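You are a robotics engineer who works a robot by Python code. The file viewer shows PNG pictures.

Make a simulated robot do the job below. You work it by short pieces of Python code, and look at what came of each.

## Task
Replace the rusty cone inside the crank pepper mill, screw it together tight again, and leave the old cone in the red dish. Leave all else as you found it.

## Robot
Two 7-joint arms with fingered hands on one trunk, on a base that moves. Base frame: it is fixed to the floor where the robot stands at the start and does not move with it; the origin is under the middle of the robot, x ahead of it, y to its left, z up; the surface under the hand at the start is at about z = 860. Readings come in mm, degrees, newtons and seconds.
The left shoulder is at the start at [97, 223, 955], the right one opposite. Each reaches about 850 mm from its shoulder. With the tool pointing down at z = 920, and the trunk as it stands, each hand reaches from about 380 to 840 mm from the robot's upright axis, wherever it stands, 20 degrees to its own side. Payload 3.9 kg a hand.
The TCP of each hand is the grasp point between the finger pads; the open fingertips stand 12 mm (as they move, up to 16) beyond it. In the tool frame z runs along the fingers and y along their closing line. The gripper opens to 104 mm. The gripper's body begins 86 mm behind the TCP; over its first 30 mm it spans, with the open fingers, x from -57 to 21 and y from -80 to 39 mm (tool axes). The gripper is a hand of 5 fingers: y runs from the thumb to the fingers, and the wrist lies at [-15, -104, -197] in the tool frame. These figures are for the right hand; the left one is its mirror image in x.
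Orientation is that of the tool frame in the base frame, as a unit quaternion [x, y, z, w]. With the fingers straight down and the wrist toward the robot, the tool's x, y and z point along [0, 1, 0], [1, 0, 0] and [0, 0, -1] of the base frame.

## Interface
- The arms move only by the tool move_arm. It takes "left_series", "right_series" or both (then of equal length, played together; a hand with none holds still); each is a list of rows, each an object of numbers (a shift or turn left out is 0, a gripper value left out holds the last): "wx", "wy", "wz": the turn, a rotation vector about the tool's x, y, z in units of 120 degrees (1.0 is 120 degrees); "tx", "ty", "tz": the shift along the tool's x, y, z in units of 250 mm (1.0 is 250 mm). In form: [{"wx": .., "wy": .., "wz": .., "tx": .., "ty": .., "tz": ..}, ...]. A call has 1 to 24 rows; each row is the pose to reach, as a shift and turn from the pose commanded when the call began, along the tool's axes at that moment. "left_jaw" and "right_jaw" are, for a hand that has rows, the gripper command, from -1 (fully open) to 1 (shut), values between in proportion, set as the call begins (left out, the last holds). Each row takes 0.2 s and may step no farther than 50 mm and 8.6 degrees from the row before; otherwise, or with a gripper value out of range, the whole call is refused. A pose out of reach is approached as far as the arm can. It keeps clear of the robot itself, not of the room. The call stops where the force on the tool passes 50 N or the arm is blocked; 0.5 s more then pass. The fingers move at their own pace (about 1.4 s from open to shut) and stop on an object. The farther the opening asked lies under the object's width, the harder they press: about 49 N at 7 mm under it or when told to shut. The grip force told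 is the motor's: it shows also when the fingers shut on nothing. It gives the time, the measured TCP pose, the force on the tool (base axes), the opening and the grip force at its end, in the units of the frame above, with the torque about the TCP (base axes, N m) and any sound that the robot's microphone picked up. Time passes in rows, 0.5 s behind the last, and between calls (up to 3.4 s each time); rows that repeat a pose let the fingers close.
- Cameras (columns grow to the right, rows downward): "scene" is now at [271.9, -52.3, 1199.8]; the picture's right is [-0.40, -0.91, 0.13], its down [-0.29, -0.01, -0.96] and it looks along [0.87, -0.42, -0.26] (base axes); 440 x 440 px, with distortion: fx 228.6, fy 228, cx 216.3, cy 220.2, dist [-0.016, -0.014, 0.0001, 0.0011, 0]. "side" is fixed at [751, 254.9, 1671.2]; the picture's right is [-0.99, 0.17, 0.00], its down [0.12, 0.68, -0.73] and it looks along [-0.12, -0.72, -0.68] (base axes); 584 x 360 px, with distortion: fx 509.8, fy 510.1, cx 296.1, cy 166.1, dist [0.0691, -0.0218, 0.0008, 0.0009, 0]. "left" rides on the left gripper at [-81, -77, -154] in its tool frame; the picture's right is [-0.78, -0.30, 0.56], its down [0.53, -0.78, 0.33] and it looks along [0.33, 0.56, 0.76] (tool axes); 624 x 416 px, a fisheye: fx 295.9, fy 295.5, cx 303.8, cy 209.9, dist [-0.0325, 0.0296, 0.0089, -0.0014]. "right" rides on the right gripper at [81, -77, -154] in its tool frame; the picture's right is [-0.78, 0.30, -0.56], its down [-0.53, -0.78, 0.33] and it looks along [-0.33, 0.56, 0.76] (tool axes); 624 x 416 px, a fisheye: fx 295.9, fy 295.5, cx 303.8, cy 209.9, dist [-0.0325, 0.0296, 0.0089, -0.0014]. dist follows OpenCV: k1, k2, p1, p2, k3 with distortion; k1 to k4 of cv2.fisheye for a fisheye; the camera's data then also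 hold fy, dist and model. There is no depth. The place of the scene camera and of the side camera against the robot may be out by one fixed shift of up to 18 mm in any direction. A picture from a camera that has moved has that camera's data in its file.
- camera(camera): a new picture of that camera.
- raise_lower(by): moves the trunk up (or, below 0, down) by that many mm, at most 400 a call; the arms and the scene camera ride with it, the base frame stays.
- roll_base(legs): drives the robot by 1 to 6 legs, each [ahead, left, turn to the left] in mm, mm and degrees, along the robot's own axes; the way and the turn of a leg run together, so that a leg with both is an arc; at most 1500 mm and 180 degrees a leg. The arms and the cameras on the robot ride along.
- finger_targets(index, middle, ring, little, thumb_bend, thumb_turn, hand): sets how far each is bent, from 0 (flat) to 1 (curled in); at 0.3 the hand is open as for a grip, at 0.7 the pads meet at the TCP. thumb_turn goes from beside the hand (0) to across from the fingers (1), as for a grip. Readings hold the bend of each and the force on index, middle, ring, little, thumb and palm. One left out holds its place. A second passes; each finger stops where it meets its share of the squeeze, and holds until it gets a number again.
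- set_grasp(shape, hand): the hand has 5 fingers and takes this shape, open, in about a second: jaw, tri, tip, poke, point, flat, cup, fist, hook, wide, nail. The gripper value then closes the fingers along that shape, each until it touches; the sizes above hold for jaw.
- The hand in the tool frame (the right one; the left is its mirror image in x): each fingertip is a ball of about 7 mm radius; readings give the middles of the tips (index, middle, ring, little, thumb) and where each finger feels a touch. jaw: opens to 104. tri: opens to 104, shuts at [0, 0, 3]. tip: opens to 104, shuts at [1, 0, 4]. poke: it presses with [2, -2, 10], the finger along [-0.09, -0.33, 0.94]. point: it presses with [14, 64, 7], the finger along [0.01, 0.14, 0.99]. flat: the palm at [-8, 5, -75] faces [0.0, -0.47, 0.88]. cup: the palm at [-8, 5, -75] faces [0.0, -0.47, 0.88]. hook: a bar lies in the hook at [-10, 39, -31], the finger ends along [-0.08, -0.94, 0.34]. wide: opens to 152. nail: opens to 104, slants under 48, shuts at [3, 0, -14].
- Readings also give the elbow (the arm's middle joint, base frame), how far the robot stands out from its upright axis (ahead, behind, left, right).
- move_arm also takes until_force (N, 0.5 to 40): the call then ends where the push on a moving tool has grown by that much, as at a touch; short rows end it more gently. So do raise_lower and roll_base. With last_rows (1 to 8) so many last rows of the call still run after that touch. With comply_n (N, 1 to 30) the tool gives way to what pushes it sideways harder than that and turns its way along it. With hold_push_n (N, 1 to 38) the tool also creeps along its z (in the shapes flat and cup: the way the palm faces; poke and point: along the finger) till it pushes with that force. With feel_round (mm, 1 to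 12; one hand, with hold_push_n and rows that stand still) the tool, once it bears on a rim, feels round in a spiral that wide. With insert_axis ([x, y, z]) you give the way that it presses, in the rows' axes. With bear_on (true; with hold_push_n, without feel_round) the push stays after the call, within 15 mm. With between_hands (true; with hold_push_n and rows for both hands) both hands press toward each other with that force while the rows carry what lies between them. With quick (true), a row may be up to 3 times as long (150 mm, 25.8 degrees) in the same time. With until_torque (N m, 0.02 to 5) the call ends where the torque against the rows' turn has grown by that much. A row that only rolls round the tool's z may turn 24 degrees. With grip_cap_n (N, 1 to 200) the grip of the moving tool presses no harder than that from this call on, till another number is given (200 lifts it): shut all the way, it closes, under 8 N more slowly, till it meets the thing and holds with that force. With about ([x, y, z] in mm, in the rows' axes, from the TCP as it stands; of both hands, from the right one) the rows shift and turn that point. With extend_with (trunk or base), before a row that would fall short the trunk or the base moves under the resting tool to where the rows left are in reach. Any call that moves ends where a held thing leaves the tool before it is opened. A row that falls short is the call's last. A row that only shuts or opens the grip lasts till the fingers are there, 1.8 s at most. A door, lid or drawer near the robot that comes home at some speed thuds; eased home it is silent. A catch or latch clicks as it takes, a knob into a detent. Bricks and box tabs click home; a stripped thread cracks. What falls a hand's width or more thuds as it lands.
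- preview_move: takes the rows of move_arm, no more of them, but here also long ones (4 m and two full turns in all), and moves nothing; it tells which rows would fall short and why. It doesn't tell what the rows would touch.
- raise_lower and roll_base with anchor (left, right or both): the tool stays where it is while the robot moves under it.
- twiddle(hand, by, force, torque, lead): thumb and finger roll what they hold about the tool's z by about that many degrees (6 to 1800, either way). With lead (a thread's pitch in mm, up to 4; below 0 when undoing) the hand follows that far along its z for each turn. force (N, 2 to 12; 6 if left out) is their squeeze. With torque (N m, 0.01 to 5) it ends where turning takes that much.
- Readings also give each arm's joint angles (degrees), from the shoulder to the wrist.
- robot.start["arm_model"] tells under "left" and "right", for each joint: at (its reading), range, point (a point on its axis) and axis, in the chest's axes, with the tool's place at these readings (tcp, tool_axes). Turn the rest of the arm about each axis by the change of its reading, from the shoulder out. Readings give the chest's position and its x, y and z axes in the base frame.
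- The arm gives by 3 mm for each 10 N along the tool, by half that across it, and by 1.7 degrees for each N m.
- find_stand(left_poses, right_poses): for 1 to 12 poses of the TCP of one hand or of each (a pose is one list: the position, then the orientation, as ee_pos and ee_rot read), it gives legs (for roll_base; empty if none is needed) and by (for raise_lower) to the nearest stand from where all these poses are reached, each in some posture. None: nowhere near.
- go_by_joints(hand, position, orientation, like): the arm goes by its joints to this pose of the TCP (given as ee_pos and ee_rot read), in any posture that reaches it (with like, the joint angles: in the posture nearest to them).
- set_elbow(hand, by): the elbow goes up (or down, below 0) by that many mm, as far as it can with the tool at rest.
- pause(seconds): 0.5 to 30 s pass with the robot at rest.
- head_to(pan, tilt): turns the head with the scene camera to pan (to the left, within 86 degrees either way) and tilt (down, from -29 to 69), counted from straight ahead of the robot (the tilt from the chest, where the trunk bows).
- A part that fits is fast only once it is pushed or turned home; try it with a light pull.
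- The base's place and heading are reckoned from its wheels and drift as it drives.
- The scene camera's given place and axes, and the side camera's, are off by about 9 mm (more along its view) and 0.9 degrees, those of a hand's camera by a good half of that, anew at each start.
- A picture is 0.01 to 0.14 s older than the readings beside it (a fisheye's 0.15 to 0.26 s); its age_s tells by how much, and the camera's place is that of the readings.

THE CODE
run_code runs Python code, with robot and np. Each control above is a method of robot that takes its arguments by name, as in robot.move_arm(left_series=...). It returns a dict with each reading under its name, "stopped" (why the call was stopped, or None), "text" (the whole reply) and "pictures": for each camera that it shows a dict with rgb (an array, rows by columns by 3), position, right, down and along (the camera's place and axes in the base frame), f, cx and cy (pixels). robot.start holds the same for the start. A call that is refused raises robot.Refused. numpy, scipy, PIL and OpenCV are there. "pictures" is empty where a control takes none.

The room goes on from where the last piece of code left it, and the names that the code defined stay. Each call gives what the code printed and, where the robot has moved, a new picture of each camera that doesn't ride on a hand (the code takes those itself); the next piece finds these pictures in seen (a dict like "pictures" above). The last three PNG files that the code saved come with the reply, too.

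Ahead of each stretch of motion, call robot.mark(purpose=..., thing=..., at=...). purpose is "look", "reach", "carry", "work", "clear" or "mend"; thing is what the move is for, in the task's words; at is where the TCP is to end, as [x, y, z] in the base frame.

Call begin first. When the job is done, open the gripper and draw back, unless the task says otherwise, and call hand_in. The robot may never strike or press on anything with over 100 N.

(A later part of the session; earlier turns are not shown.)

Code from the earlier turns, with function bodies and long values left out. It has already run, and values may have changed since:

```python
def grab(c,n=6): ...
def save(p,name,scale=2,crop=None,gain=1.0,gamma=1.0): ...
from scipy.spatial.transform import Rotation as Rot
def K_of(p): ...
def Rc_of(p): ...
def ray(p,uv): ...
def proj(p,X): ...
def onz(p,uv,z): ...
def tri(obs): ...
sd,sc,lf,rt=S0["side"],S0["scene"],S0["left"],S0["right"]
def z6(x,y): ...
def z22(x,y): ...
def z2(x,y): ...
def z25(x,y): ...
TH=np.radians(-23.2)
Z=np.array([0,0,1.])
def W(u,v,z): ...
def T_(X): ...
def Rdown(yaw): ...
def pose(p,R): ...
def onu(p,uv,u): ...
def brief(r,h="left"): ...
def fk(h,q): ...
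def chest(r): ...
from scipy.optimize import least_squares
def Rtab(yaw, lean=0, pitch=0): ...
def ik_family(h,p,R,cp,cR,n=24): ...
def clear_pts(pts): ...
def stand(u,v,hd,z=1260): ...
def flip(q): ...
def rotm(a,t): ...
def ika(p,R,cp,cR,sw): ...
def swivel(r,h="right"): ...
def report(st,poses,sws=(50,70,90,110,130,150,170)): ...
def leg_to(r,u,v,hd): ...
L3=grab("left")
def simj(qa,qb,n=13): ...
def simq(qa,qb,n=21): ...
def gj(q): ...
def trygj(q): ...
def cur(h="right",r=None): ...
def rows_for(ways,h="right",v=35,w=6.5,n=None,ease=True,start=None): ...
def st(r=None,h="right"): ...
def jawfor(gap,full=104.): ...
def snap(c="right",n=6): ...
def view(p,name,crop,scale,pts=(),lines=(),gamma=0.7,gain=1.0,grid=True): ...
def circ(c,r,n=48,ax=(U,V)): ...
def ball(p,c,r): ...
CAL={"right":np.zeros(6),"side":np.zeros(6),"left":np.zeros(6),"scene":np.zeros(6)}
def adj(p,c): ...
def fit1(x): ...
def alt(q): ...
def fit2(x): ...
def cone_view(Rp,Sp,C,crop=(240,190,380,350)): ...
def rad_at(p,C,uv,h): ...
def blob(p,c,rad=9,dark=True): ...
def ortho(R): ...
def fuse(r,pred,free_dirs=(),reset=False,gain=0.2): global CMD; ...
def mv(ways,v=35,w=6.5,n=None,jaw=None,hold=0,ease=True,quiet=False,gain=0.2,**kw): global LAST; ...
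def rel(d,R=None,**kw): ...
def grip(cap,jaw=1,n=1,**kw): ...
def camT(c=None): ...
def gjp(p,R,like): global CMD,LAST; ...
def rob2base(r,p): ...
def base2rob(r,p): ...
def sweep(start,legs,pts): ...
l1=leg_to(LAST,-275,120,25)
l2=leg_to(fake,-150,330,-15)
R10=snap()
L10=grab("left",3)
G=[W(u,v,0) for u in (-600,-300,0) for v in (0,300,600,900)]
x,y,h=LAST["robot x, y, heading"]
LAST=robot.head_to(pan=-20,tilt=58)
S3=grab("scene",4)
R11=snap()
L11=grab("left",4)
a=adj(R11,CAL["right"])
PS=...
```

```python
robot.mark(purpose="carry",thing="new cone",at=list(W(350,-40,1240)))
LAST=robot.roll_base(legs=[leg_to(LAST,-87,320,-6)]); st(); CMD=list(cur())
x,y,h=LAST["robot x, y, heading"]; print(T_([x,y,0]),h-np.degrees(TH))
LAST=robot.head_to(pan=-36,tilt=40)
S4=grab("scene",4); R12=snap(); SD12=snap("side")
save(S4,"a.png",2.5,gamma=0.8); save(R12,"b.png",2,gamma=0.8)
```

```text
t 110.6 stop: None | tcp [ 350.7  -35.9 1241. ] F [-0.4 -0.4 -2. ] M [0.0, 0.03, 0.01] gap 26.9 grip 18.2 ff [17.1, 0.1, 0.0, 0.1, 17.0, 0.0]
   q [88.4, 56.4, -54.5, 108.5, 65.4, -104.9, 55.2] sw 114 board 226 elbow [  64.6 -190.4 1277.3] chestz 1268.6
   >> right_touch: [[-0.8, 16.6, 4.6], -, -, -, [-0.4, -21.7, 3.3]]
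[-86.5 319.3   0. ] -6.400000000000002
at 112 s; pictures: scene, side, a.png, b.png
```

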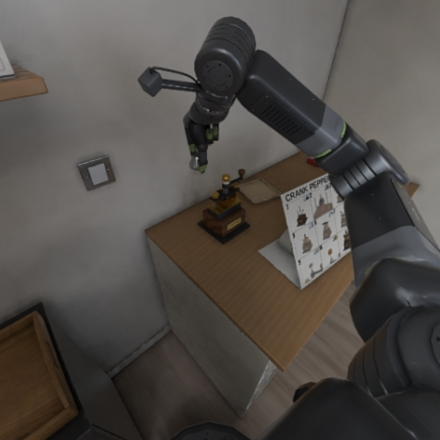

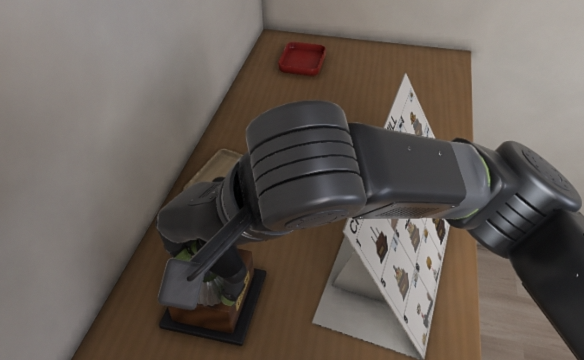

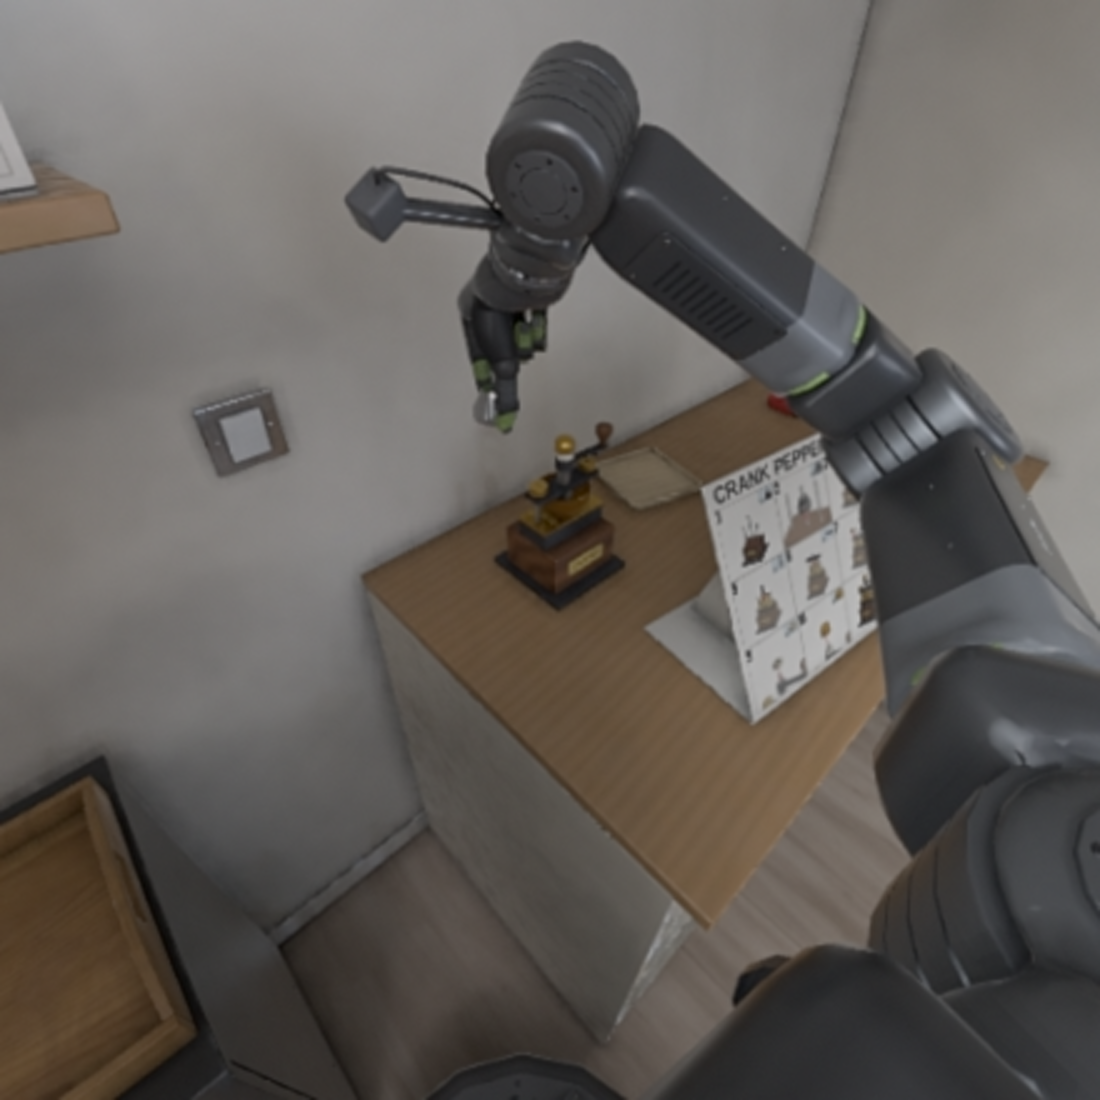

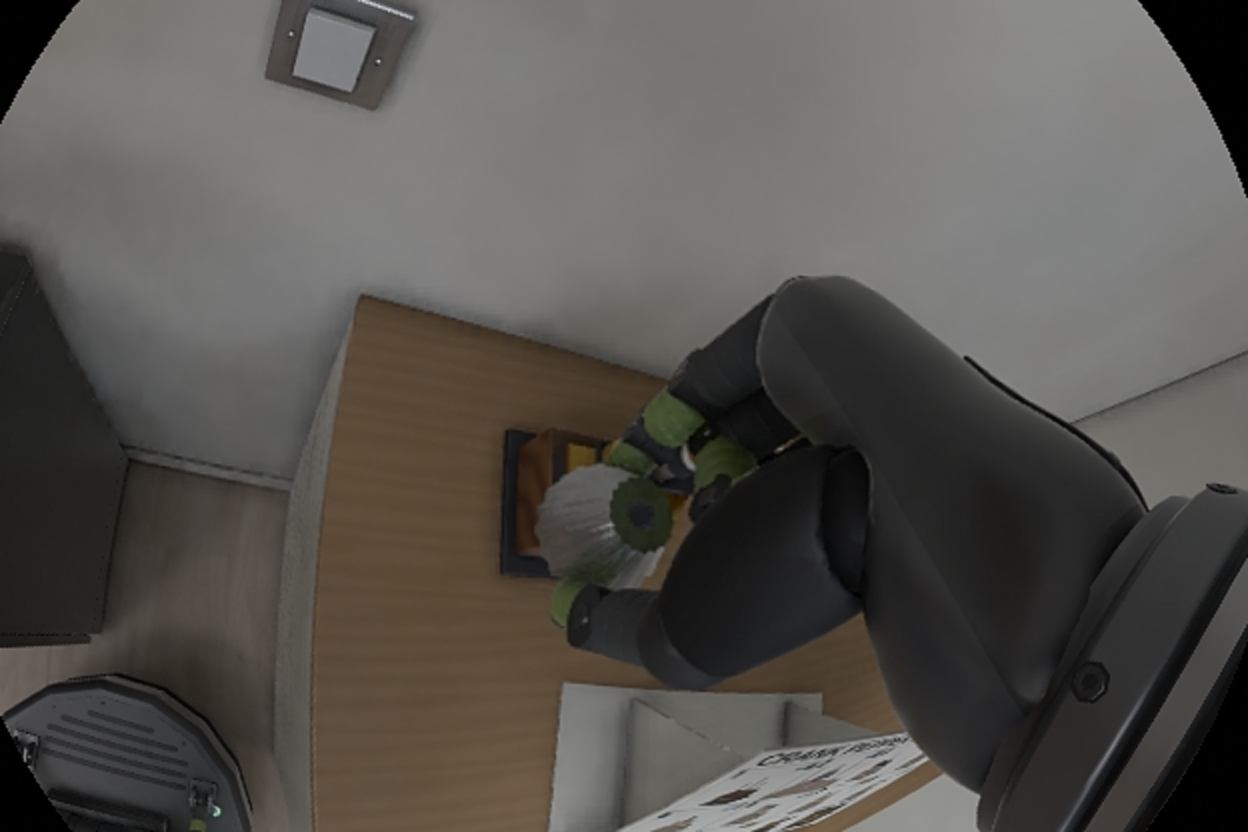

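```python
a=adj(R12,CAL["right"])
print("table",T_(onz(a,[z2(360,295),z2(314,700),z2(563,684),z2(501,574),z2(506,430)],861)))
PS={"c215":(W(215,-55,875),Rtab(-90,50)),"c215b":(W(215,-55,875),Rtab(-70,50)),"c215up":(W(230,-60,1000),Rtab(-80,50)),"c260":(W(260,-55,875),Rtab(-80,50)),"ring":(W(345,-65,880),Rtab(-90,40)),"v215":(W(215,-55,875),Rtab(-20)),"v90":(W(90,-80,875),Rtab(-20)),"v555":(W(555,-70,875),Rtab(-20))}
report((-86.5,319.3,-6.4,1265),PS)
```

```text
table [[ 647.9   15.4  861. ]
 [ 253.     6.6  861. ]
 [ 278.7 -237.   861. ]
 [ 386.9 -166.7  861. ]
 [ 537.8 -164.4  861. ]]
STAND (-86.5, 319.3, -6.4, 1265) shoulder [-101.5   97.9 1265.4]
  c215     319  181/  1(j3) 205/  7(j7) 229/ -5(j7) 231/ 10(j7) 231/ 17(j4) 231/ 17(j4) 231/ 17(j4)
  c215b    323  188/  3(j7) 188/ -3(j7) 188/ 14(j7) 188/ 18(j4) 188/ 18(j4) 188/ 18(j4) 188/ 15(j2)
  c215up    far
  c260     340  182/  4(j3) 195/ -1(j7) 205/  2(j7) 205/ 20(j7) 205/ 21(j4) 205/ 21(j4) 205/ 21(j4)
  ring     397  169/  3(j3) 158/ -4(j7) 160/  5(j7) 173/ 21(j7) 198/ 30(j6) 231/ 34(j4) 232/ 30(j2)
  v215     316  172/-12(j3) 172/ 16(j4) 172/ 16(j4) 172/ 16(j4) 172/ 16(j4) 172/ 16(j4) 172/ 16(j4)
  v90      263  198/-51(j1) 198/ -7(j1) 198/  5(j4) 198/  5(j4) 198/  5(j4) 198/  5(j4) 198/  5(j4)
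  v555     603  177/ 16(j3) 163/ 37(j3) 158/ 39(j4) 163/ 39(j4) 175/ 39(j4) 194/ 39(j4) 216/ 32(j2)
at 112 s; pictures: none, as the robot has not moved
```

```python
Rv=Rtab(-20)
robot.mark(purpose="carry",thing="new cone",at=list(W(250,-45,874)))
r=mv([(W(310,-60,1020),Rv)],v=30); assert r["stopped"] is None
R13=snap(n=8); SD13=snap("side",8); S5=grab("scene",4)
r=mv([(W(262,-48,920),Rv),(W(250,-45,885),Rv)],v=25); assert r["stopped"] is None
R14=snap(n=8); SD14=snap("side",8)
save(R13,"a.png",2,gamma=0.8); save(R14,"b.png",2,gamma=0.8)
```

```text
t 114.1 stop: None | tcp [ 307.4  -59.8 1018.3] F [-0.6  0.5 -1.9] M [0.0, -0.01, 0.02] gap 26.9 grip 17.9 ff [16.8, 0.1, 0.0, 0.1, 16.8, 0.0]
   q [57.4, 72.9, -63.7, 122.8, 46.1, -73.8, 65.8] sw 95 board 177 elbow [ -39.6 -222.3 1218.6] chestz 1271.6
   >> right_touch: [[0.1, 16.0, 3.7], -, -, -, [-0.3, -22.4, 2.8]]
   >> right joints allow a turn about the tool's z of: [110.0, -220.0]
t 116.5 stop: None | tcp [247.3 -45.5 884.3] F [-0.2  0.3 -1.8] M [0.02, -0.01, 0.0] gap 26.9 grip 18.1 ff [16.7, 0.0, 0.1, 0.0, 16.7, 0.1]
   q [38.0, 73.0, -71.9, 124.0, 20.5, -62.2, 82.6] sw 84 board 182 elbow [ -61.5 -218.2 1186. ] chestz 1271.6
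   >> right_touch: [[0.1, 15.8, 4.3], -, -, -, [0.1, -21.2, 3.1]]
   >> right joints allow a turn about the tool's z of: [100.0, -40.0]
at 117 s; pictures: scene, side, a.png, b.png
```

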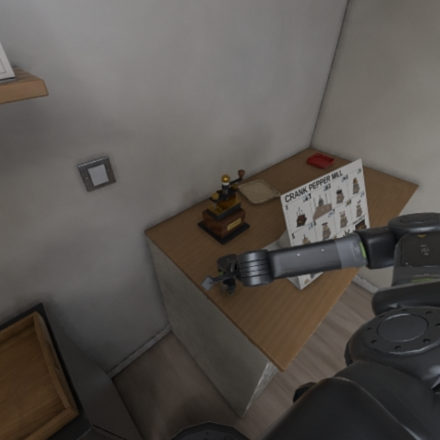

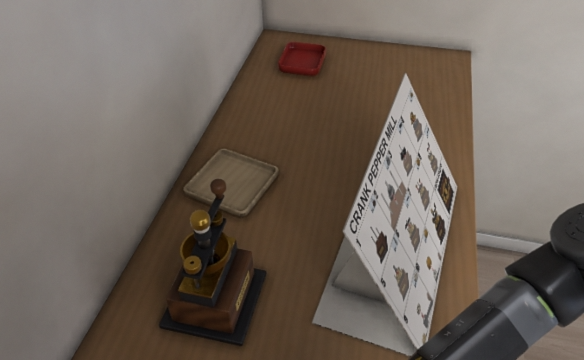

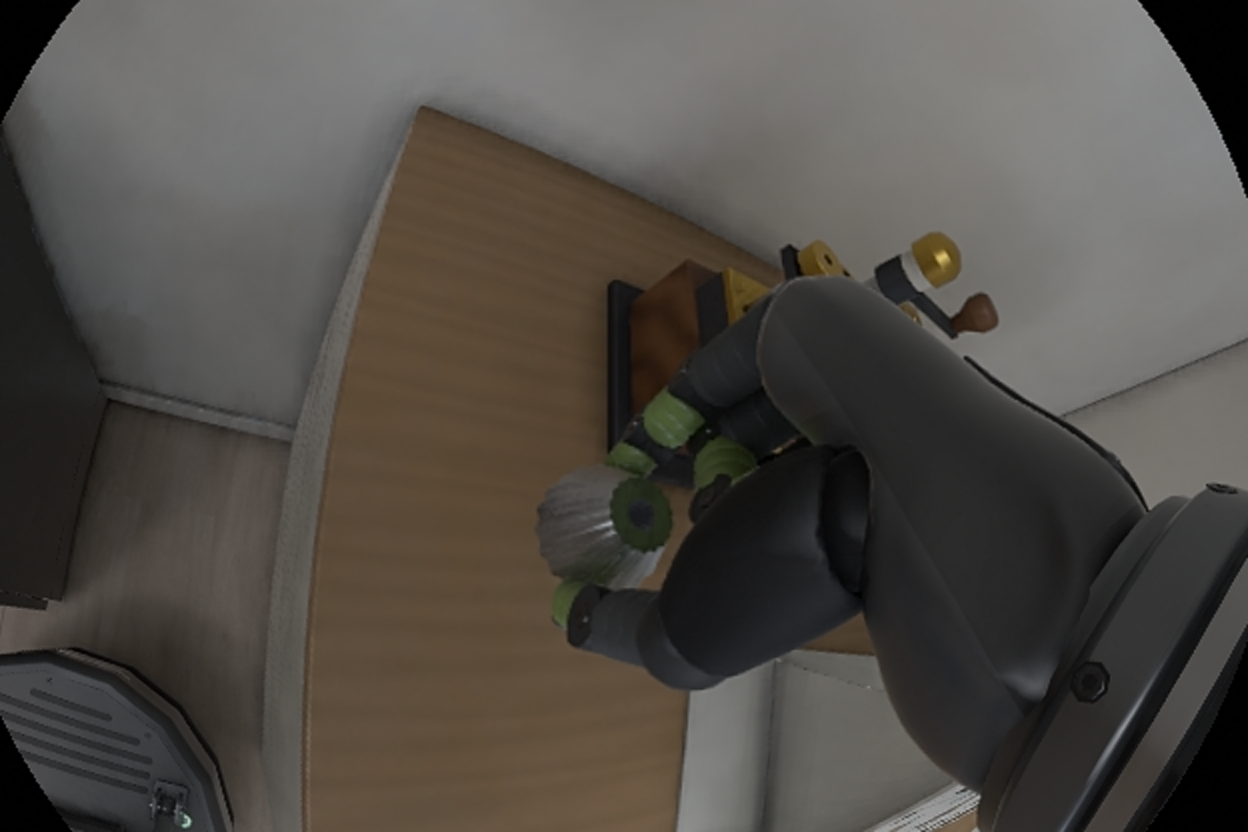

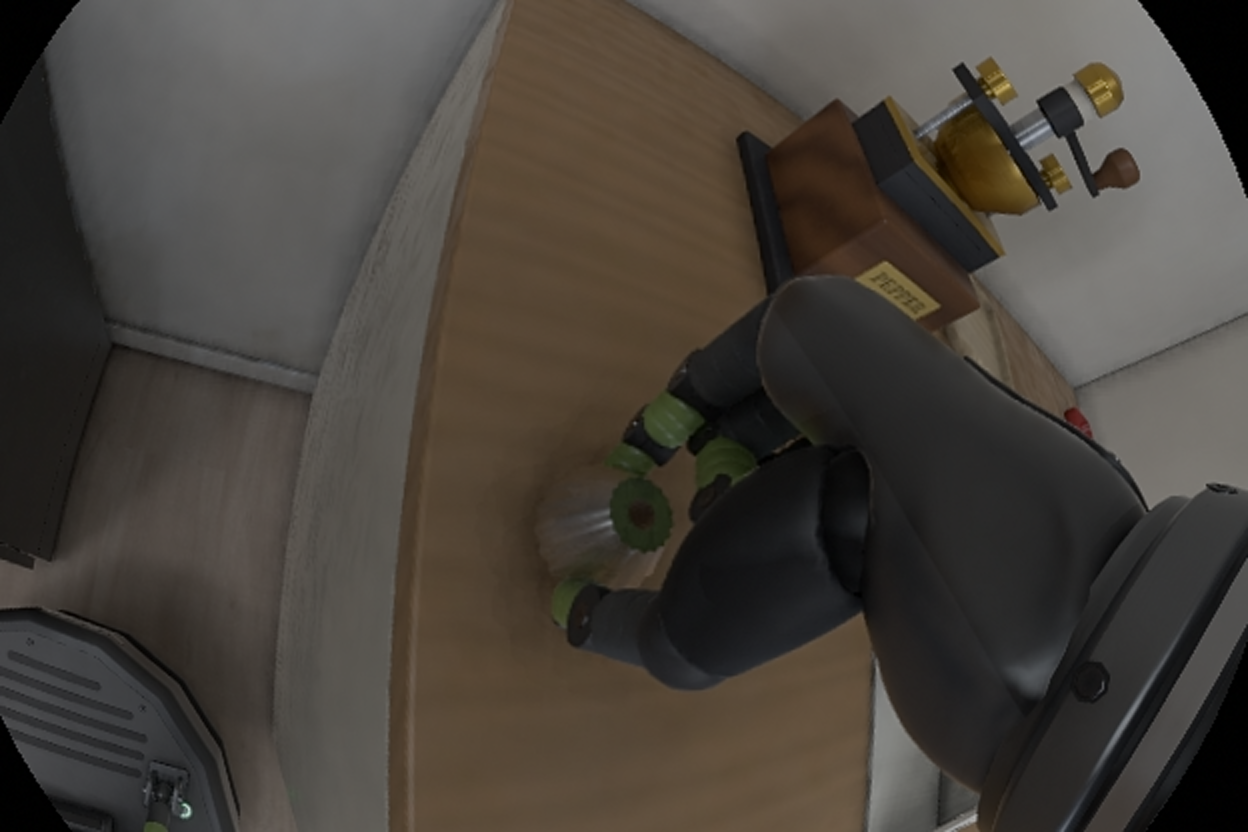

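```python
r=rel(-Z*16,n=6,ease=False,until_force=2.0)
print(T_(CMD[0]))
robot.mark(purpose="clear",thing="new cone",at=list(CMD[0]+Z*40))
grip(None,jawfor(52))
R15=snap(n=10); CONE_SET=(CMD[0].copy(),CMD[1].copy())
view(R15,"a.png",(360,15,600,185),5.5,gamma=0.7)
view(R15,"b.png",(255,210,355,320),6,gamma=0.9,gain=2)
view(R11,"c.png",(200,110,360,230),7,gamma=0.7)
```

```text
t 118.3 stop: stopped in row 6 (right hand): the force on the tool changed by as much as was asked; the commanded pose now lies on the row's line, as far along as the tool got | tcp [248.7 -46.1 871.6] F [-0.6 -0.1 -0.4] M [-0.01, 0.0, 0.0] gap 27.0 grip 18.0 ff [18.7, 0.0, 0.1, 0.0, 17.6, 0.0]
   q [36.8, 71.9, -72.3, 122.4, 18.7, -61.3, 83.3] sw 84 board 181 elbow [ -56.3 -216.8 1181.1] chestz 1271.6
   >> right_touch: [[-0.6, 15.4, 4.5], -, -, -, [0.1, -21.7, 3.1]]
   >> right joints allow a turn about the tool's z of: [100.0, -40.0]
   >> stopped in row 6 (right hand): the force on the tool changed by as much as was asked; the commanded pose now lies on the row's line, as far along as the tool got
[249.5 -45.1 871.6]
t 119.8 stop: None | tcp [248.5 -45.9 871.7] F [0.4 1.1 0.6] M [0.01, 0.01, -0.01] gap 52.4 grip 0.0 ff [0.1, 0.0, 0.0, 0.0, 0.0, 0.0]
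   q [36.8, 71.9, -72.3, 122.4, 18.7, -61.3, 83.3] sw 84 board 181 elbow [ -56.3 -216.8 1181.1] chestz 1271.6
   >> right joints allow a turn about the tool's z of: [100.0, -40.0]
   tips [-0.2, 32.0, 4.0] [0.3, -34.3, 3.4]
at 120 s; pictures: scene, side, a.png, b.png, c.png
```

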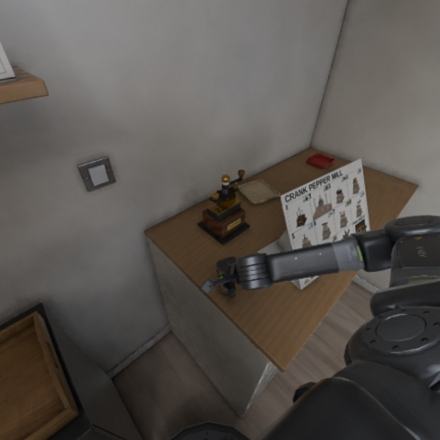

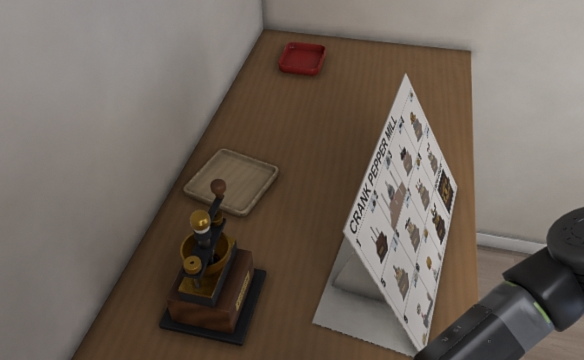

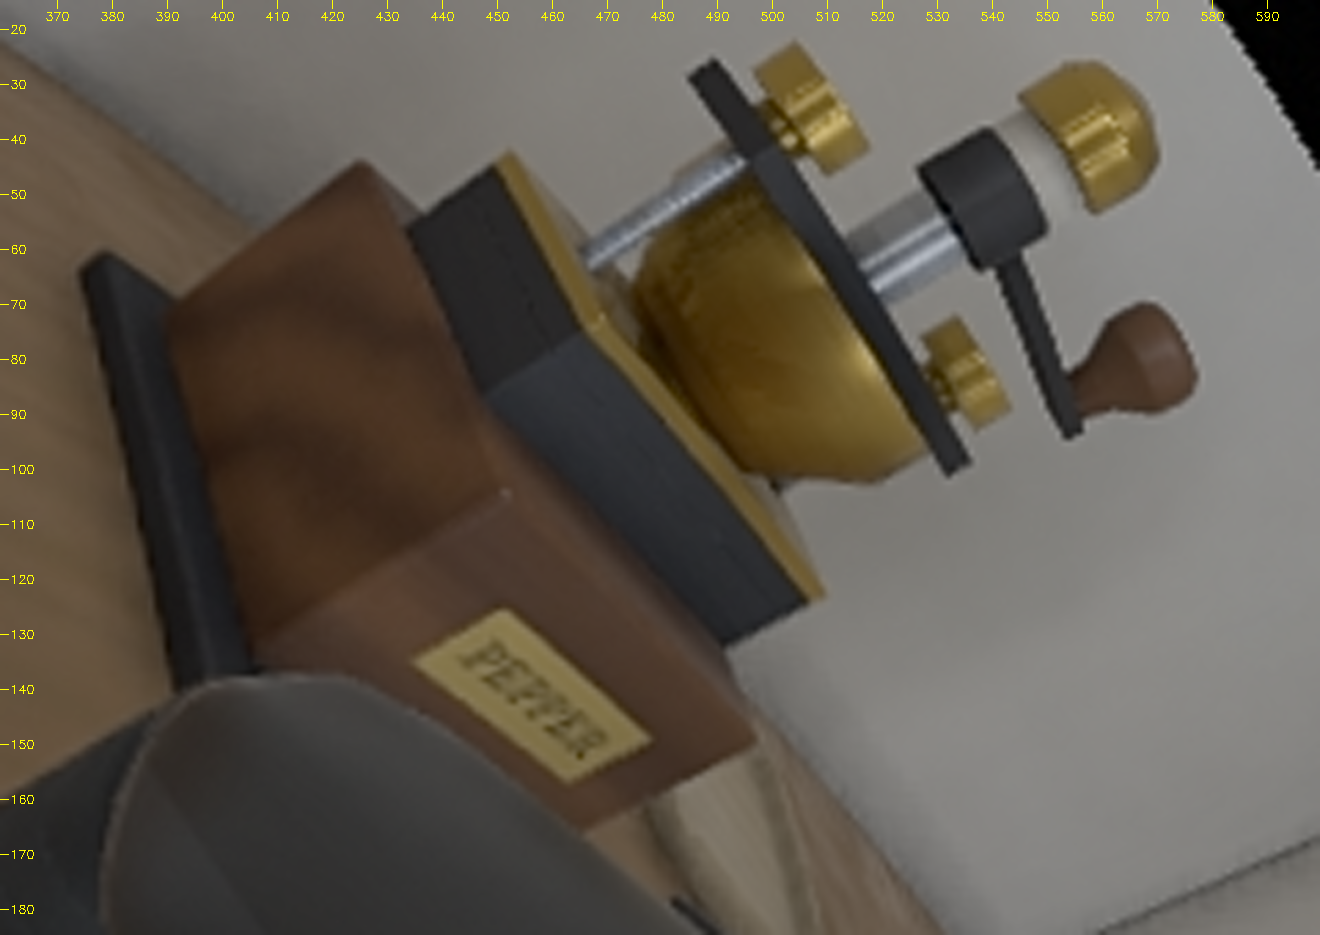

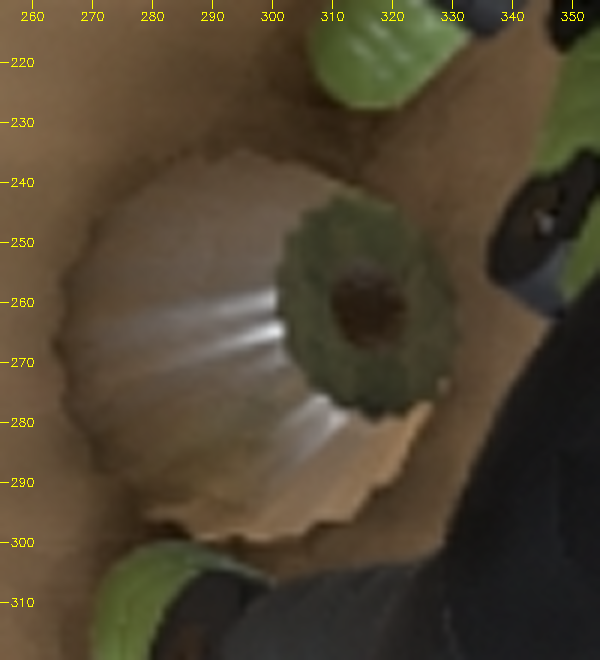

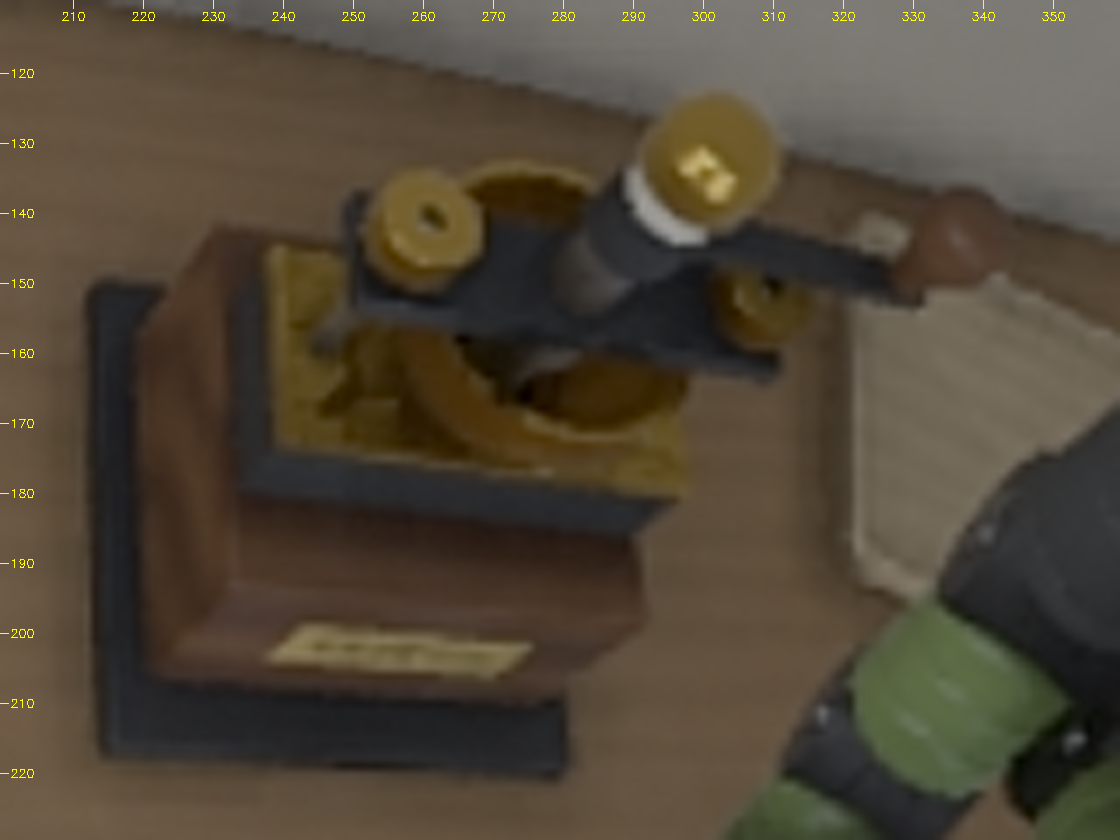

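```python
view(R14,"a.png",(360,15,600,185),4.5,gamma=0.7)
view(R13,"b.png",(290,105,510,200),5.5,gamma=0.7)
view(SD14,"c.png",(150,170,280,355),6,gamma=0.7)
```

```text
at 120 s; pictures: a.png, b.png, c.png
```

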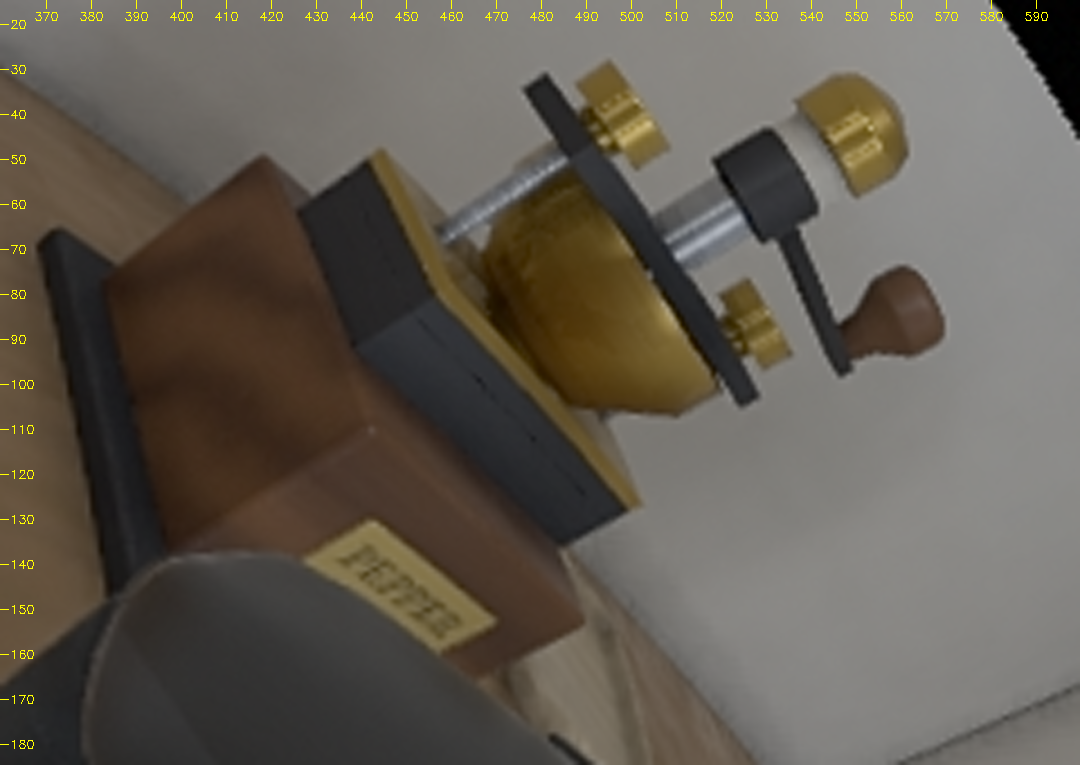

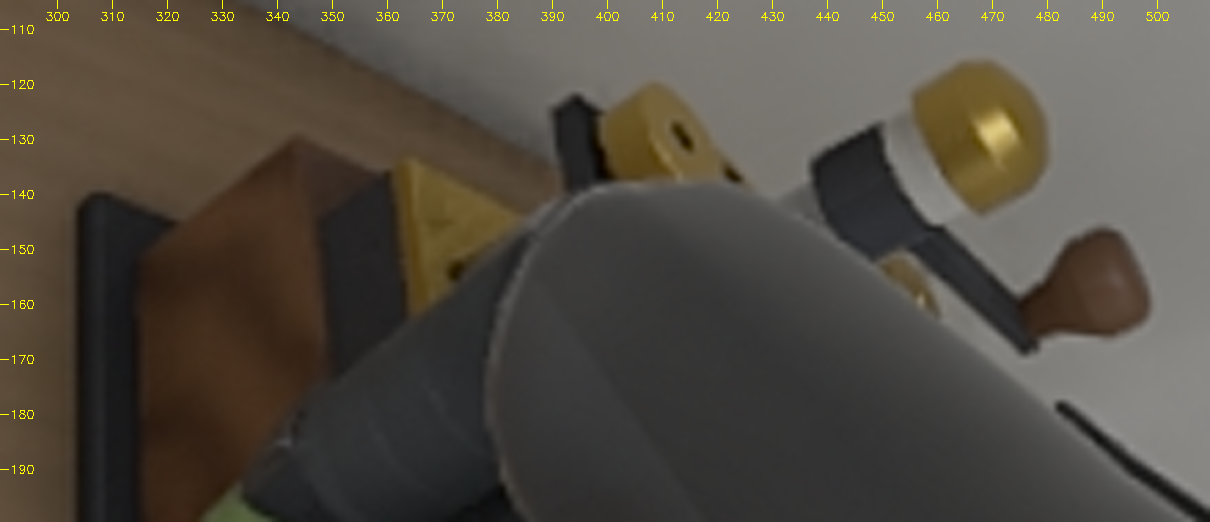

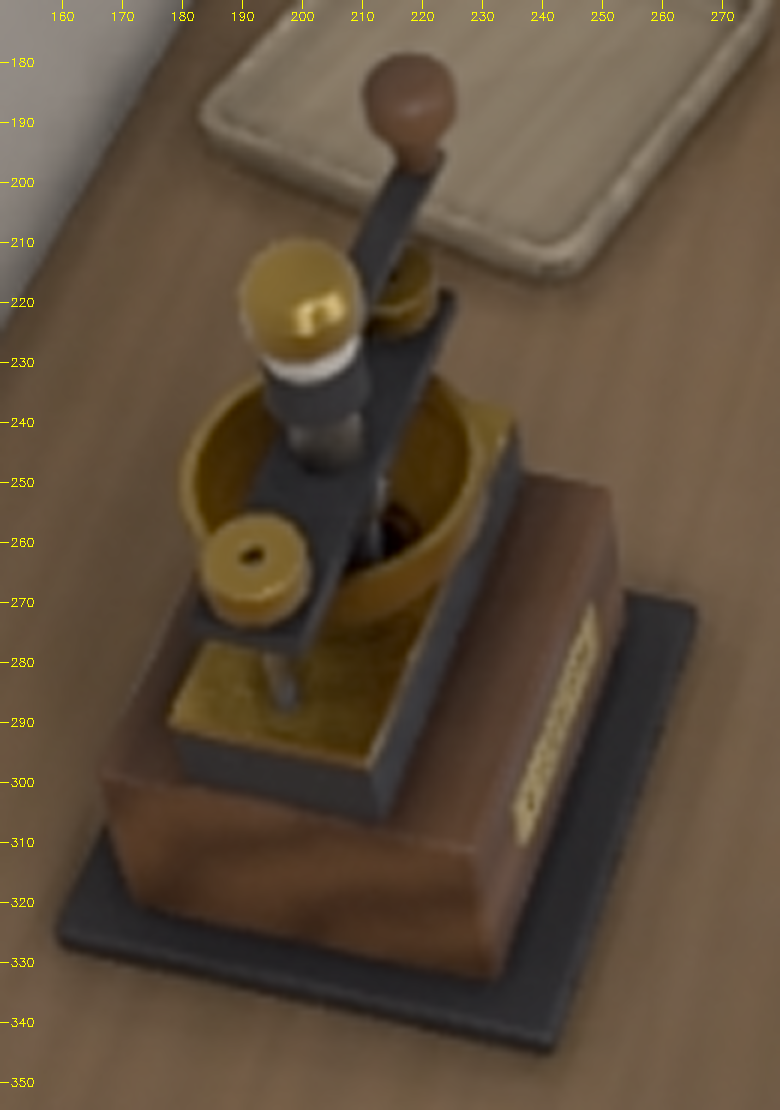

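```python
def zz(x0,y0,s): return lambda x,y:(x0+(x+.5)/s-.5,y0+(y+.5)/s-.5)
f15=zz(360,15,5.5); f14=zz(360,15,4.5); f13=zz(290,105,5.5); fS=zz(150,170,6); f11=zz(200,110,7)
PAR=dict(u=462.,v=-235,th=0,fa=27,fb=60,zf=958,zr=954,zb=932,ba=55,bb=60,lb=30,zl1=915,zl0=893,ga=16,gb=64,zg1=1016,zg0=1010,s=48,zn=1036,zd=1083,kb=-78,ka=0,zk=1078)
def mpt(P,n):
    g=P; sa={"F":-1,"B":1}; sb={"L":1,"R":-1}; k,c=n.split("_") if "_" in n else (n,"")
    if k=="fl": return [sa[c[0]]*g["fa"],sb[c[1]]*g["fb"],g["zf"]]
    if k=="rt": return [sa[c[0]]*g["fa"],sb[c[1]]*g["fb"],g["zr"]]
    if k=="rb": return [sa[c[0]]*g["fa"],sb[c[1]]*g["fb"],g["zb"]]
    if k=="bx": return [sa[c[0]]*(g["ba"]-.8),sb[c[1]]*(g["bb"]-.8),g["zb"]-.5]
    if k=="lb": return [-g["ba"],sb[c[1]]*g["lb"],g["zl1"] if c[0]=="T" else g["zl0"]]
    if k=="gt": return [sa[c[0]]*g["ga"],sb[c[1]]*g["gb"],g["zg1"]]
    if k=="gb": return [sa[c[0]]*g["ga"],sb[c[1]]*g["gb"],g["zg0"]]
    if k=="nut": return [0,sb[c]*g["s"],g["zn"]]
    if k=="stud": return [0,sb[c]*g["s"],g["zf"]]
    if k=="dome": return [0,0,g["zd"]]
    if k=="knob": return [g["ka"],g["kb"],g["zk"]]
def M2W(X,P=None):
    P=P or PAR; X=np.array(X,float); return W(P["u"],P["v"],0)+X@rotm([0,0,1],TH+np.radians(P["th"])).T
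def W2M(X,P=None):
    P=P or PAR; return (np.array(X,float)-W(P["u"],P["v"],0))@rotm([0,0,1],TH+np.radians(P["th"]))
OB=[("R15",R15,"right",dict(fl_BL=f15(511,149),rt_BL=f15(494,165),fl_FL=f15(602,311),rt_FL=f15(584,331),fl_FR=f15(827,595),rt_FR=f15(809,604),rb_BL=f15(406,231),rb_FL=f15(483,396),rb_FR=f15(721,648),bx_BL=f15(361,160),bx_FL=f15(505,492),bx_FR=f15(759,744),lb_TL=f15(503,608),lb_TR=f15(653,741),lb_BR=f15(569,786),lb_BL=f15(411,661),gt_BL=f15(714,58),gb_BL=f15(687,76),gt_FR=f15(973,461),gb_FR=f15(948,478),nut_L=f15(833,92),nut_R=f15(984,362),stud_L=f15(586,259),dome=f15(1098,126),knob=f15(1153,356))),
 ("R14",R14,"right",dict(fl_BL=f14(383,148),rt_BL=f14(369,161),fl_FL=f14(446,283),rt_FL=f14(432,298),fl_FR=f14(642,503),rt_FR=f14(627,510),rb_BL=f14(299,214),rb_FL=f14(356,349),rb_FR=f14(558,546),bx_BL=f14(265,154),bx_FL=f14(372,429),bx_FR=f14(586,623),lb_TL=f14(373,519),lb_TR=f14(497,622),gt_BL=f14(546,73),gb_BL=f14(523,88),gt_FR=f14(760,396),gb_FR=f14(740,408),nut_L=f14(640,103),nut_R=f14(771,316),stud_L=f14(440,238),dome=f14(859,126),knob=f14(907,310))),
 ("R13",R13,"right",dict(fl_BL=f13(412,156),rt_BL=f13(392,168),rb_BL=f13(318,222),bx_BL=f13(297,135),gt_BL=f13(576,94),gb_BL=f13(552,109),nut_L=f13(682,136),dome=f13(984,125),knob=f13(1100,282))),
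 ("R11",R11,"right",dict(fl_BL=f11(272,243),fl_FL=f11(278,446),fl_FR=f11(690,493),rb_FL=f11(238,493),rb_FR=f11(632,537),bx_BL=f11(218,227),bx_FL=f11(232,585),bx_FR=f11(652,620),lb_TL=f11(305,622),lb_BL=f11(267,663),lb_TR=f11(533,644),lb_BR=f11(497,678),gt_BL=f11(358,190),gt_FR=f11(783,369),nut_L=f11(431,217),nut_R=f11(770,287),dome=f11(712,160),knob=f11(958,235))),
 ("SD",SD14,"side",dict(fl_BL=fS(169,719),fl_FL=fS(372,762),fl_FR=fS(516,412),rb_FL=fS(383,822),bx_BL=fS(102,773),bx_FL=fS(478,846),bx_FR=fS(611,488),gt_FR=fS(456,290),gt_FL=fS(301,640),gt_BL=fS(190,621),nut_L=fS(253,555),stud_L=fS(286,706),dome=fS(301,297),knob=fS(410,98)))]
# known tool-frame points for the mount: held cone top centre, mean fingertip centres
TP=[([0,0,-14.5],(317.2,255.2),0.8),([0,35,4.3],(316,215.7),1.5),([0,-35.5,2.7],(282.5,314),1.5)]
def wcam(p,c,dw):
    q=dict(p); R=Rot.from_rotvec(dw[3:],degrees=True).as_matrix(); q["position"]=p["position"]+dw[:3]
    for k in ("right","down","along"): q[k]=R@p[k]
    return adj(q,c)
def BA(OB,free,verbose=True):
    keys=list(free); x0=np.r_[[PAR[k] for k in keys],CAL["right"],np.zeros(6*len(OB))]; nk=len(keys)
    def res(x,show=False):
        P=dict(PAR); P.update(zip(keys,x[:nk])); c=x[nk:nk+6]; out=[c[:3]/3,c[3:]/.35,(x[:nk]-x0[:nk])/20]; ct=camT(c)
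        for X,uv,s in TP: out.append((proj(ct,X)-uv)/s)
        for i,(nm,p,kind,o) in enumerate(OB):
            dw=x[nk+6+6*i:nk+12+6*i]
            sg=np.array([12,12,8,.6,.6,.8]) if kind=="side" else np.array([6,6,.8,.1,.1,.5]) if nm=="R11" else np.array([.8,.8,.8,.1,.1,.1])
            out.append(dw/sg); q=wcam(p,c if kind=="right" else np.zeros(6),dw)
            e=proj(q,M2W([mpt(P,n) for n in o],P))-np.array(list(o.values())); w=np.array([1.2 if n in("dome","knob") or n[:2] in("bx","st") else .45 for n in o])
            out.append((e/w[:,None]).ravel())
            if show: print(nm,dw,"rms %.2f"%np.sqrt((e**2).mean()),{n:np.round(v,1).tolist() for n,v in zip(o,e) if np.abs(v).max()>1})
        return np.concatenate(out)
    o=least_squares(res,x0,loss="soft_l1"); res(o.x,True); sd_=np.sqrt(np.diag(np.linalg.inv(o.jac.T@o.jac)))
    print({k:(round(v,1),round(s,1)) for k,v,s in zip(keys,o.x[:nk].tolist(),sd_.tolist())}); print("cal",np.round(o.x[nk:nk+6],2).tolist(),np.round(sd_[nk:nk+6],2).tolist())
    return dict(zip(keys,o.x[:nk])),o.x[nk:nk+6],{OB[i][0]:o.x[nk+6+6*i:nk+12+6*i] for i in range(len(OB))}
Pn,cn,DW=BA(OB,PAR.keys())
```

```text
R15 [ 0.1  0.1 -0.2  0.  -0.   0. ] rms 0.39 {'fl_FL': [0.1, 1.0], 'bx_BL': [0.5, -1.0], 'bx_FL': [1.4, 0.4]}
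R14 [ 0.1  0.2 -0.2  0.   0.   0. ] rms 0.37 {'fl_FL': [1.2, 0.4], 'bx_FL': [1.1, -0.1]}
R13 [-0.2 -0.4  0.7 -0.1 -0.  -0. ] rms 0.45 {'bx_BL': [1.1, -0.9]}
R11 [-0.1  0.7 -0.2  0.  -0.  -0.4] rms 0.50 {'fl_FL': [0.8, -1.1], 'bx_BL': [0.1, -1.0], 'dome': [0.5, -1.1]}
SD [ 1.9  3.8 -2.  -0.2 -0.1  0.2] rms 0.48 {'bx_BL': [-1.6, -0.1], 'bx_FL': [0.0, 1.1]}
{'u': (462.0, 2.0), 'v': (-234.9, 2.9), 'th': (0.5, 0.4), 'fa': (27.4, 0.3), 'fb': (59.3, 0.4), 'zf': (974.6, 3.1), 'zr': (969.3, 3.1), 'zb': (944.1, 3.2), 'ba': (55.5, 0.5), 'bb': (62.3, 0.8), 'lb': (35.2, 0.4), 'zl1': (924.2, 3.2), 'zl0': (900.2, 3.2), 'ga': (14.7, 0.3), 'gb': (59.2, 0.5), 'zg1': (1022.8, 3.1), 'zg0': (1015.7, 3.1), 's': (47.8, 0.4), 'zn': (1038.0, 3.1), 'zd': (1084.4, 3.1), 'kb': (-77.7, 2.0), 'ka': (-0.3, 1.5), 'zk': (1077.2, 3.2)}
cal [0.43, 3.78, 6.81, 0.02, -0.12, 0.08] [0.61, 1.04, 3.64, 0.23, 0.18, 0.25]
at 120 s; pictures: none, as the robot has not moved
```

```python
PAR.update(Pn); CAL["right"]=cn
ZT=859.5
for k in (-6,-3,0,3):
    out=[]
    for nm,p_,pts in (("R15",R15,[f15(80,272),f15(128,480),f15(172,685)]),("R14",R14,[f14(38,248),f14(75,420),f14(107,585)]),("R13",R13,[f13(78,230),f13(79,500)])):
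        c=cn.copy(); c[2]+=k; q=wcam(p_,c,DW[nm]); out.append(W2M(onz(q,pts,ZT))[:,1].round(1).tolist())
    print(k,out)
AX=(np.array([1.,0,0]),np.array([0,1.,0]))
def mcirc(q,a,b,z,r): return proj(q,M2W(circ([a,b,z],r,ax=AX)))
q=wcam(R15,cn,DW["R15"])
def prof(q,pts,a=0,b=0):
    # radius and height of silhouette points of a round part about the vertical through (a,b)
    c=M2W([a,b,0]); o=q["position"]; out=[]
    for uv in pts:
        d=ray(q,uv); t=((c-o)[:2]@d[:2])/(d[:2]@d[:2]); X=o+t*d; out.append((round(float(np.linalg.norm((X-c)[:2])),1),round(float(X[2]),1)))
    return out
print("dome",prof(q,[f15(1016,96),f15(1095,214),f15(1060,66),f15(1140,187),f15(1100,64),f15(1160,150),f15(1143,95)]))
print("washer",prof(q,[f15(996,128),f15(1024,111),f15(1058,214),f15(1088,200)]))
print("hub",prof(q,[f15(917,166),f15(985,127),f15(985,268),f15(1048,230)]))
print("sleeve",prof(q,[f15(850,232),f15(920,189),f15(893,299),f15(960,255)]))
print("bowl",prof(q,[f15(636,285),f15(755,476),f15(668,205),f15(872,484),f15(720,148),f15(922,455)]))
print("nutL",prof(q,[f15(752,69),f15(796,41),f15(832,176),f15(871,146),f15(757,104),f15(805,158)],0,PAR["s"]))
print("nutR",prof(q,[f15(918,336),f15(954,314),f15(977,430),f15(1013,408)],0,-PAR["s"]))
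print("stud",prof(q,[f15(640,215),f15(652,238)],0,PAR["s"]))
print("knob",prof(q,[f15(1140,303),f15(1160,413),f15(1194,355),f15(1077,375),f15(1086,418),f15(1066,438),f15(1084,428)],PAR["ka"],PAR["kb"]))
```

```text
-6 [[62.4, 63.1, 62.4], [64.6, 64.1, 63.2], [70.8, 69.6]]
-3 [[64.1, 64.7, 64.1], [66.1, 65.5, 64.6], [70.7, 69.6]]
0 [[65.8, 66.4, 65.8], [67.5, 67.0, 66.1], [70.7, 69.6]]
3 [[67.4, 68.0, 67.4], [68.9, 68.4, 67.5], [70.7, 69.6]]
dome [(14.1, 1073.1), (14.3, 1074.1), (14.5, 1084.7), (14.3, 1085.5), (10.6, 1092.2), (10.1, 1093.4), (0.9, 1096.5)]
washer [(10.8, 1065.6), (10.7, 1072.8), (10.5, 1067.1), (11.2, 1074.4)]
hub [(12.9, 1046.3), (12.2, 1063.7), (12.3, 1047.0), (12.2, 1063.4)]
sleeve [(8.7, 1025.4), (8.5, 1044.1), (7.9, 1025.6), (7.3, 1043.8)]
bowl [(23.9, 977.0), (25.3, 976.7), (34.5, 994.1), (39.3, 999.8), (38.3, 1011.6), (39.2, 1013.2)]
nutL [(12.4, 1027.3), (12.0, 1038.0), (12.9, 1028.2), (12.1, 1038.3), (6.4, 1023.9), (7.2, 1025.7)]
nutR [(12.7, 1026.7), (12.9, 1037.2), (12.6, 1027.7), (12.3, 1038.2)]
stud [(1.2, 990.2), (3.8, 989.4)]
knob [(11.9, 1081.1), (12.7, 1072.0), (4.7, 1086.7), (4.6, 1058.0), (5.3, 1054.7), (7.2, 1047.7), (7.1, 1053.0)]
at 120 s; pictures: none, as the robot has not moved
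```

```python
CAL["right"]=cn+np.array([0,0,1,0,0,0]); CT=camT()
for k in ("zf","zr","zb","zl1","zl0","zg1","zg0","zn","zd","zk"): PAR[k]-=0.75
print({k:round(float(v),1) for k,v in PAR.items()})
Rm=Rtab(-30)
robot.mark(purpose="reach",thing="dome nut of the pepper mill",at=list(M2W([0,0,1082])))
r=mv([(W(255,-47,925),None),(W(350,-120,1100),Rtab(-25)),(M2W([-25,20,1135]),Rm),(M2W([0,0,1120]),Rm)],v=40,jaw=jawfor(44))
def hcam(p):
    # hand camera placed from my own pose estimate
    q=dict(CT); q["position"]=p["cmd"][0]+p["cmd"][1]@CT["position"]
    for k in ("right","down","along"): q[k]=p["cmd"][1]@CT[k]
    q["rgb"]=p["rgb"]; return q
def snap(c="right",n=6):
    p=grab(c,n); p["tcp"],p["R"]=cur("right"); p["tips"]=np.array(LAST["right_fingertips"]); p["t"]=LAST["time"]; p["cmd"]=(CMD[0].copy(),CMD[1].copy()); return p
def rect(q,ha,hb,z):
    c=np.array([[ha,hb,z],[ha,-hb,z],[-ha,-hb,z],[-ha,hb,z],[ha,hb,z]],float)
    return proj(q,M2W(np.concatenate([np.linspace(c[i],c[i+1],8) for i in range(4)])))
def wire(q,parts):
    g=PAR; L=[]
    if "dome" in parts: L+=[mcirc(q,0,0,1073,14.3),mcirc(q,0,0,1084.3,14.3)]
    if "washer" in parts: L+=[mcirc(q,0,0,1072.7,10.8),mcirc(q,0,0,1063.3,10.8)]
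    if "hub" in parts: L+=[mcirc(q,0,0,1062.8,12.5),mcirc(q,0,0,1045.8,12.5)]
    if "nuts" in parts: L+=[mcirc(q,0,s*g["s"],g["zn"],r_) for s in (1,-1) for r_ in (12.5,3)]
    if "bridge" in parts: L+=[rect(q,g["ga"],g["gb"],g["zg1"])]
    if "bowl" in parts: L+=[mcirc(q,0,0,1012.5,39)]
    if "flange" in parts: L+=[rect(q,g["fa"],g["fb"],g["zf"])]
    if "ring" in parts: L+=[rect(q,g["fa"],g["fb"],g["zr"])]
    if "box" in parts: L+=[rect(q,g["ba"],g["bb"],g["zb"])]
    return L
R16=snap(n=8); q=hcam(R16)
view(R16,"a.png",(150,170,390,380),5,lines=wire(q,["dome","nuts","bridge","flange","box"]),gamma=0.7)
```

```text
{'u': 462.0, 'v': -234.9, 'th': 0.5, 'fa': 27.4, 'fb': 59.3, 'zf': 973.9, 'zr': 968.6, 'zb': 943.4, 'ba': 55.5, 'bb': 62.3, 'lb': 35.2, 'zl1': 923.5, 'zl0': 899.4, 'ga': 14.7, 'gb': 59.2, 'zg1': 1022.1, 'zg0': 1014.9, 's': 47.8, 'zn': 1037.2, 'zd': 1083.6, 'kb': -77.7, 'ka': -0.3, 'zk': 1076.4}
t 123.6 stop: None | tcp [ 462.7 -239.6 1119.7] F [ 0.5 -0.9 -0.1] M [0.0, -0.01, 0.02] gap 44.0 grip 0.1 ff [0.1, 0.1, 0.0, 0.0, 0.1, 0.0]
   q [76.0, 53.6, -54.9, 65.8, 53.6, -75.4, 30.1] sw 115 board 144 elbow [  71.4 -180.3 1232.5] chestz 1270.3
   >> right joints allow a turn about the tool's z of: [80.0, -60.0]
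at 124 s; pictures: scene, side, a.png
```

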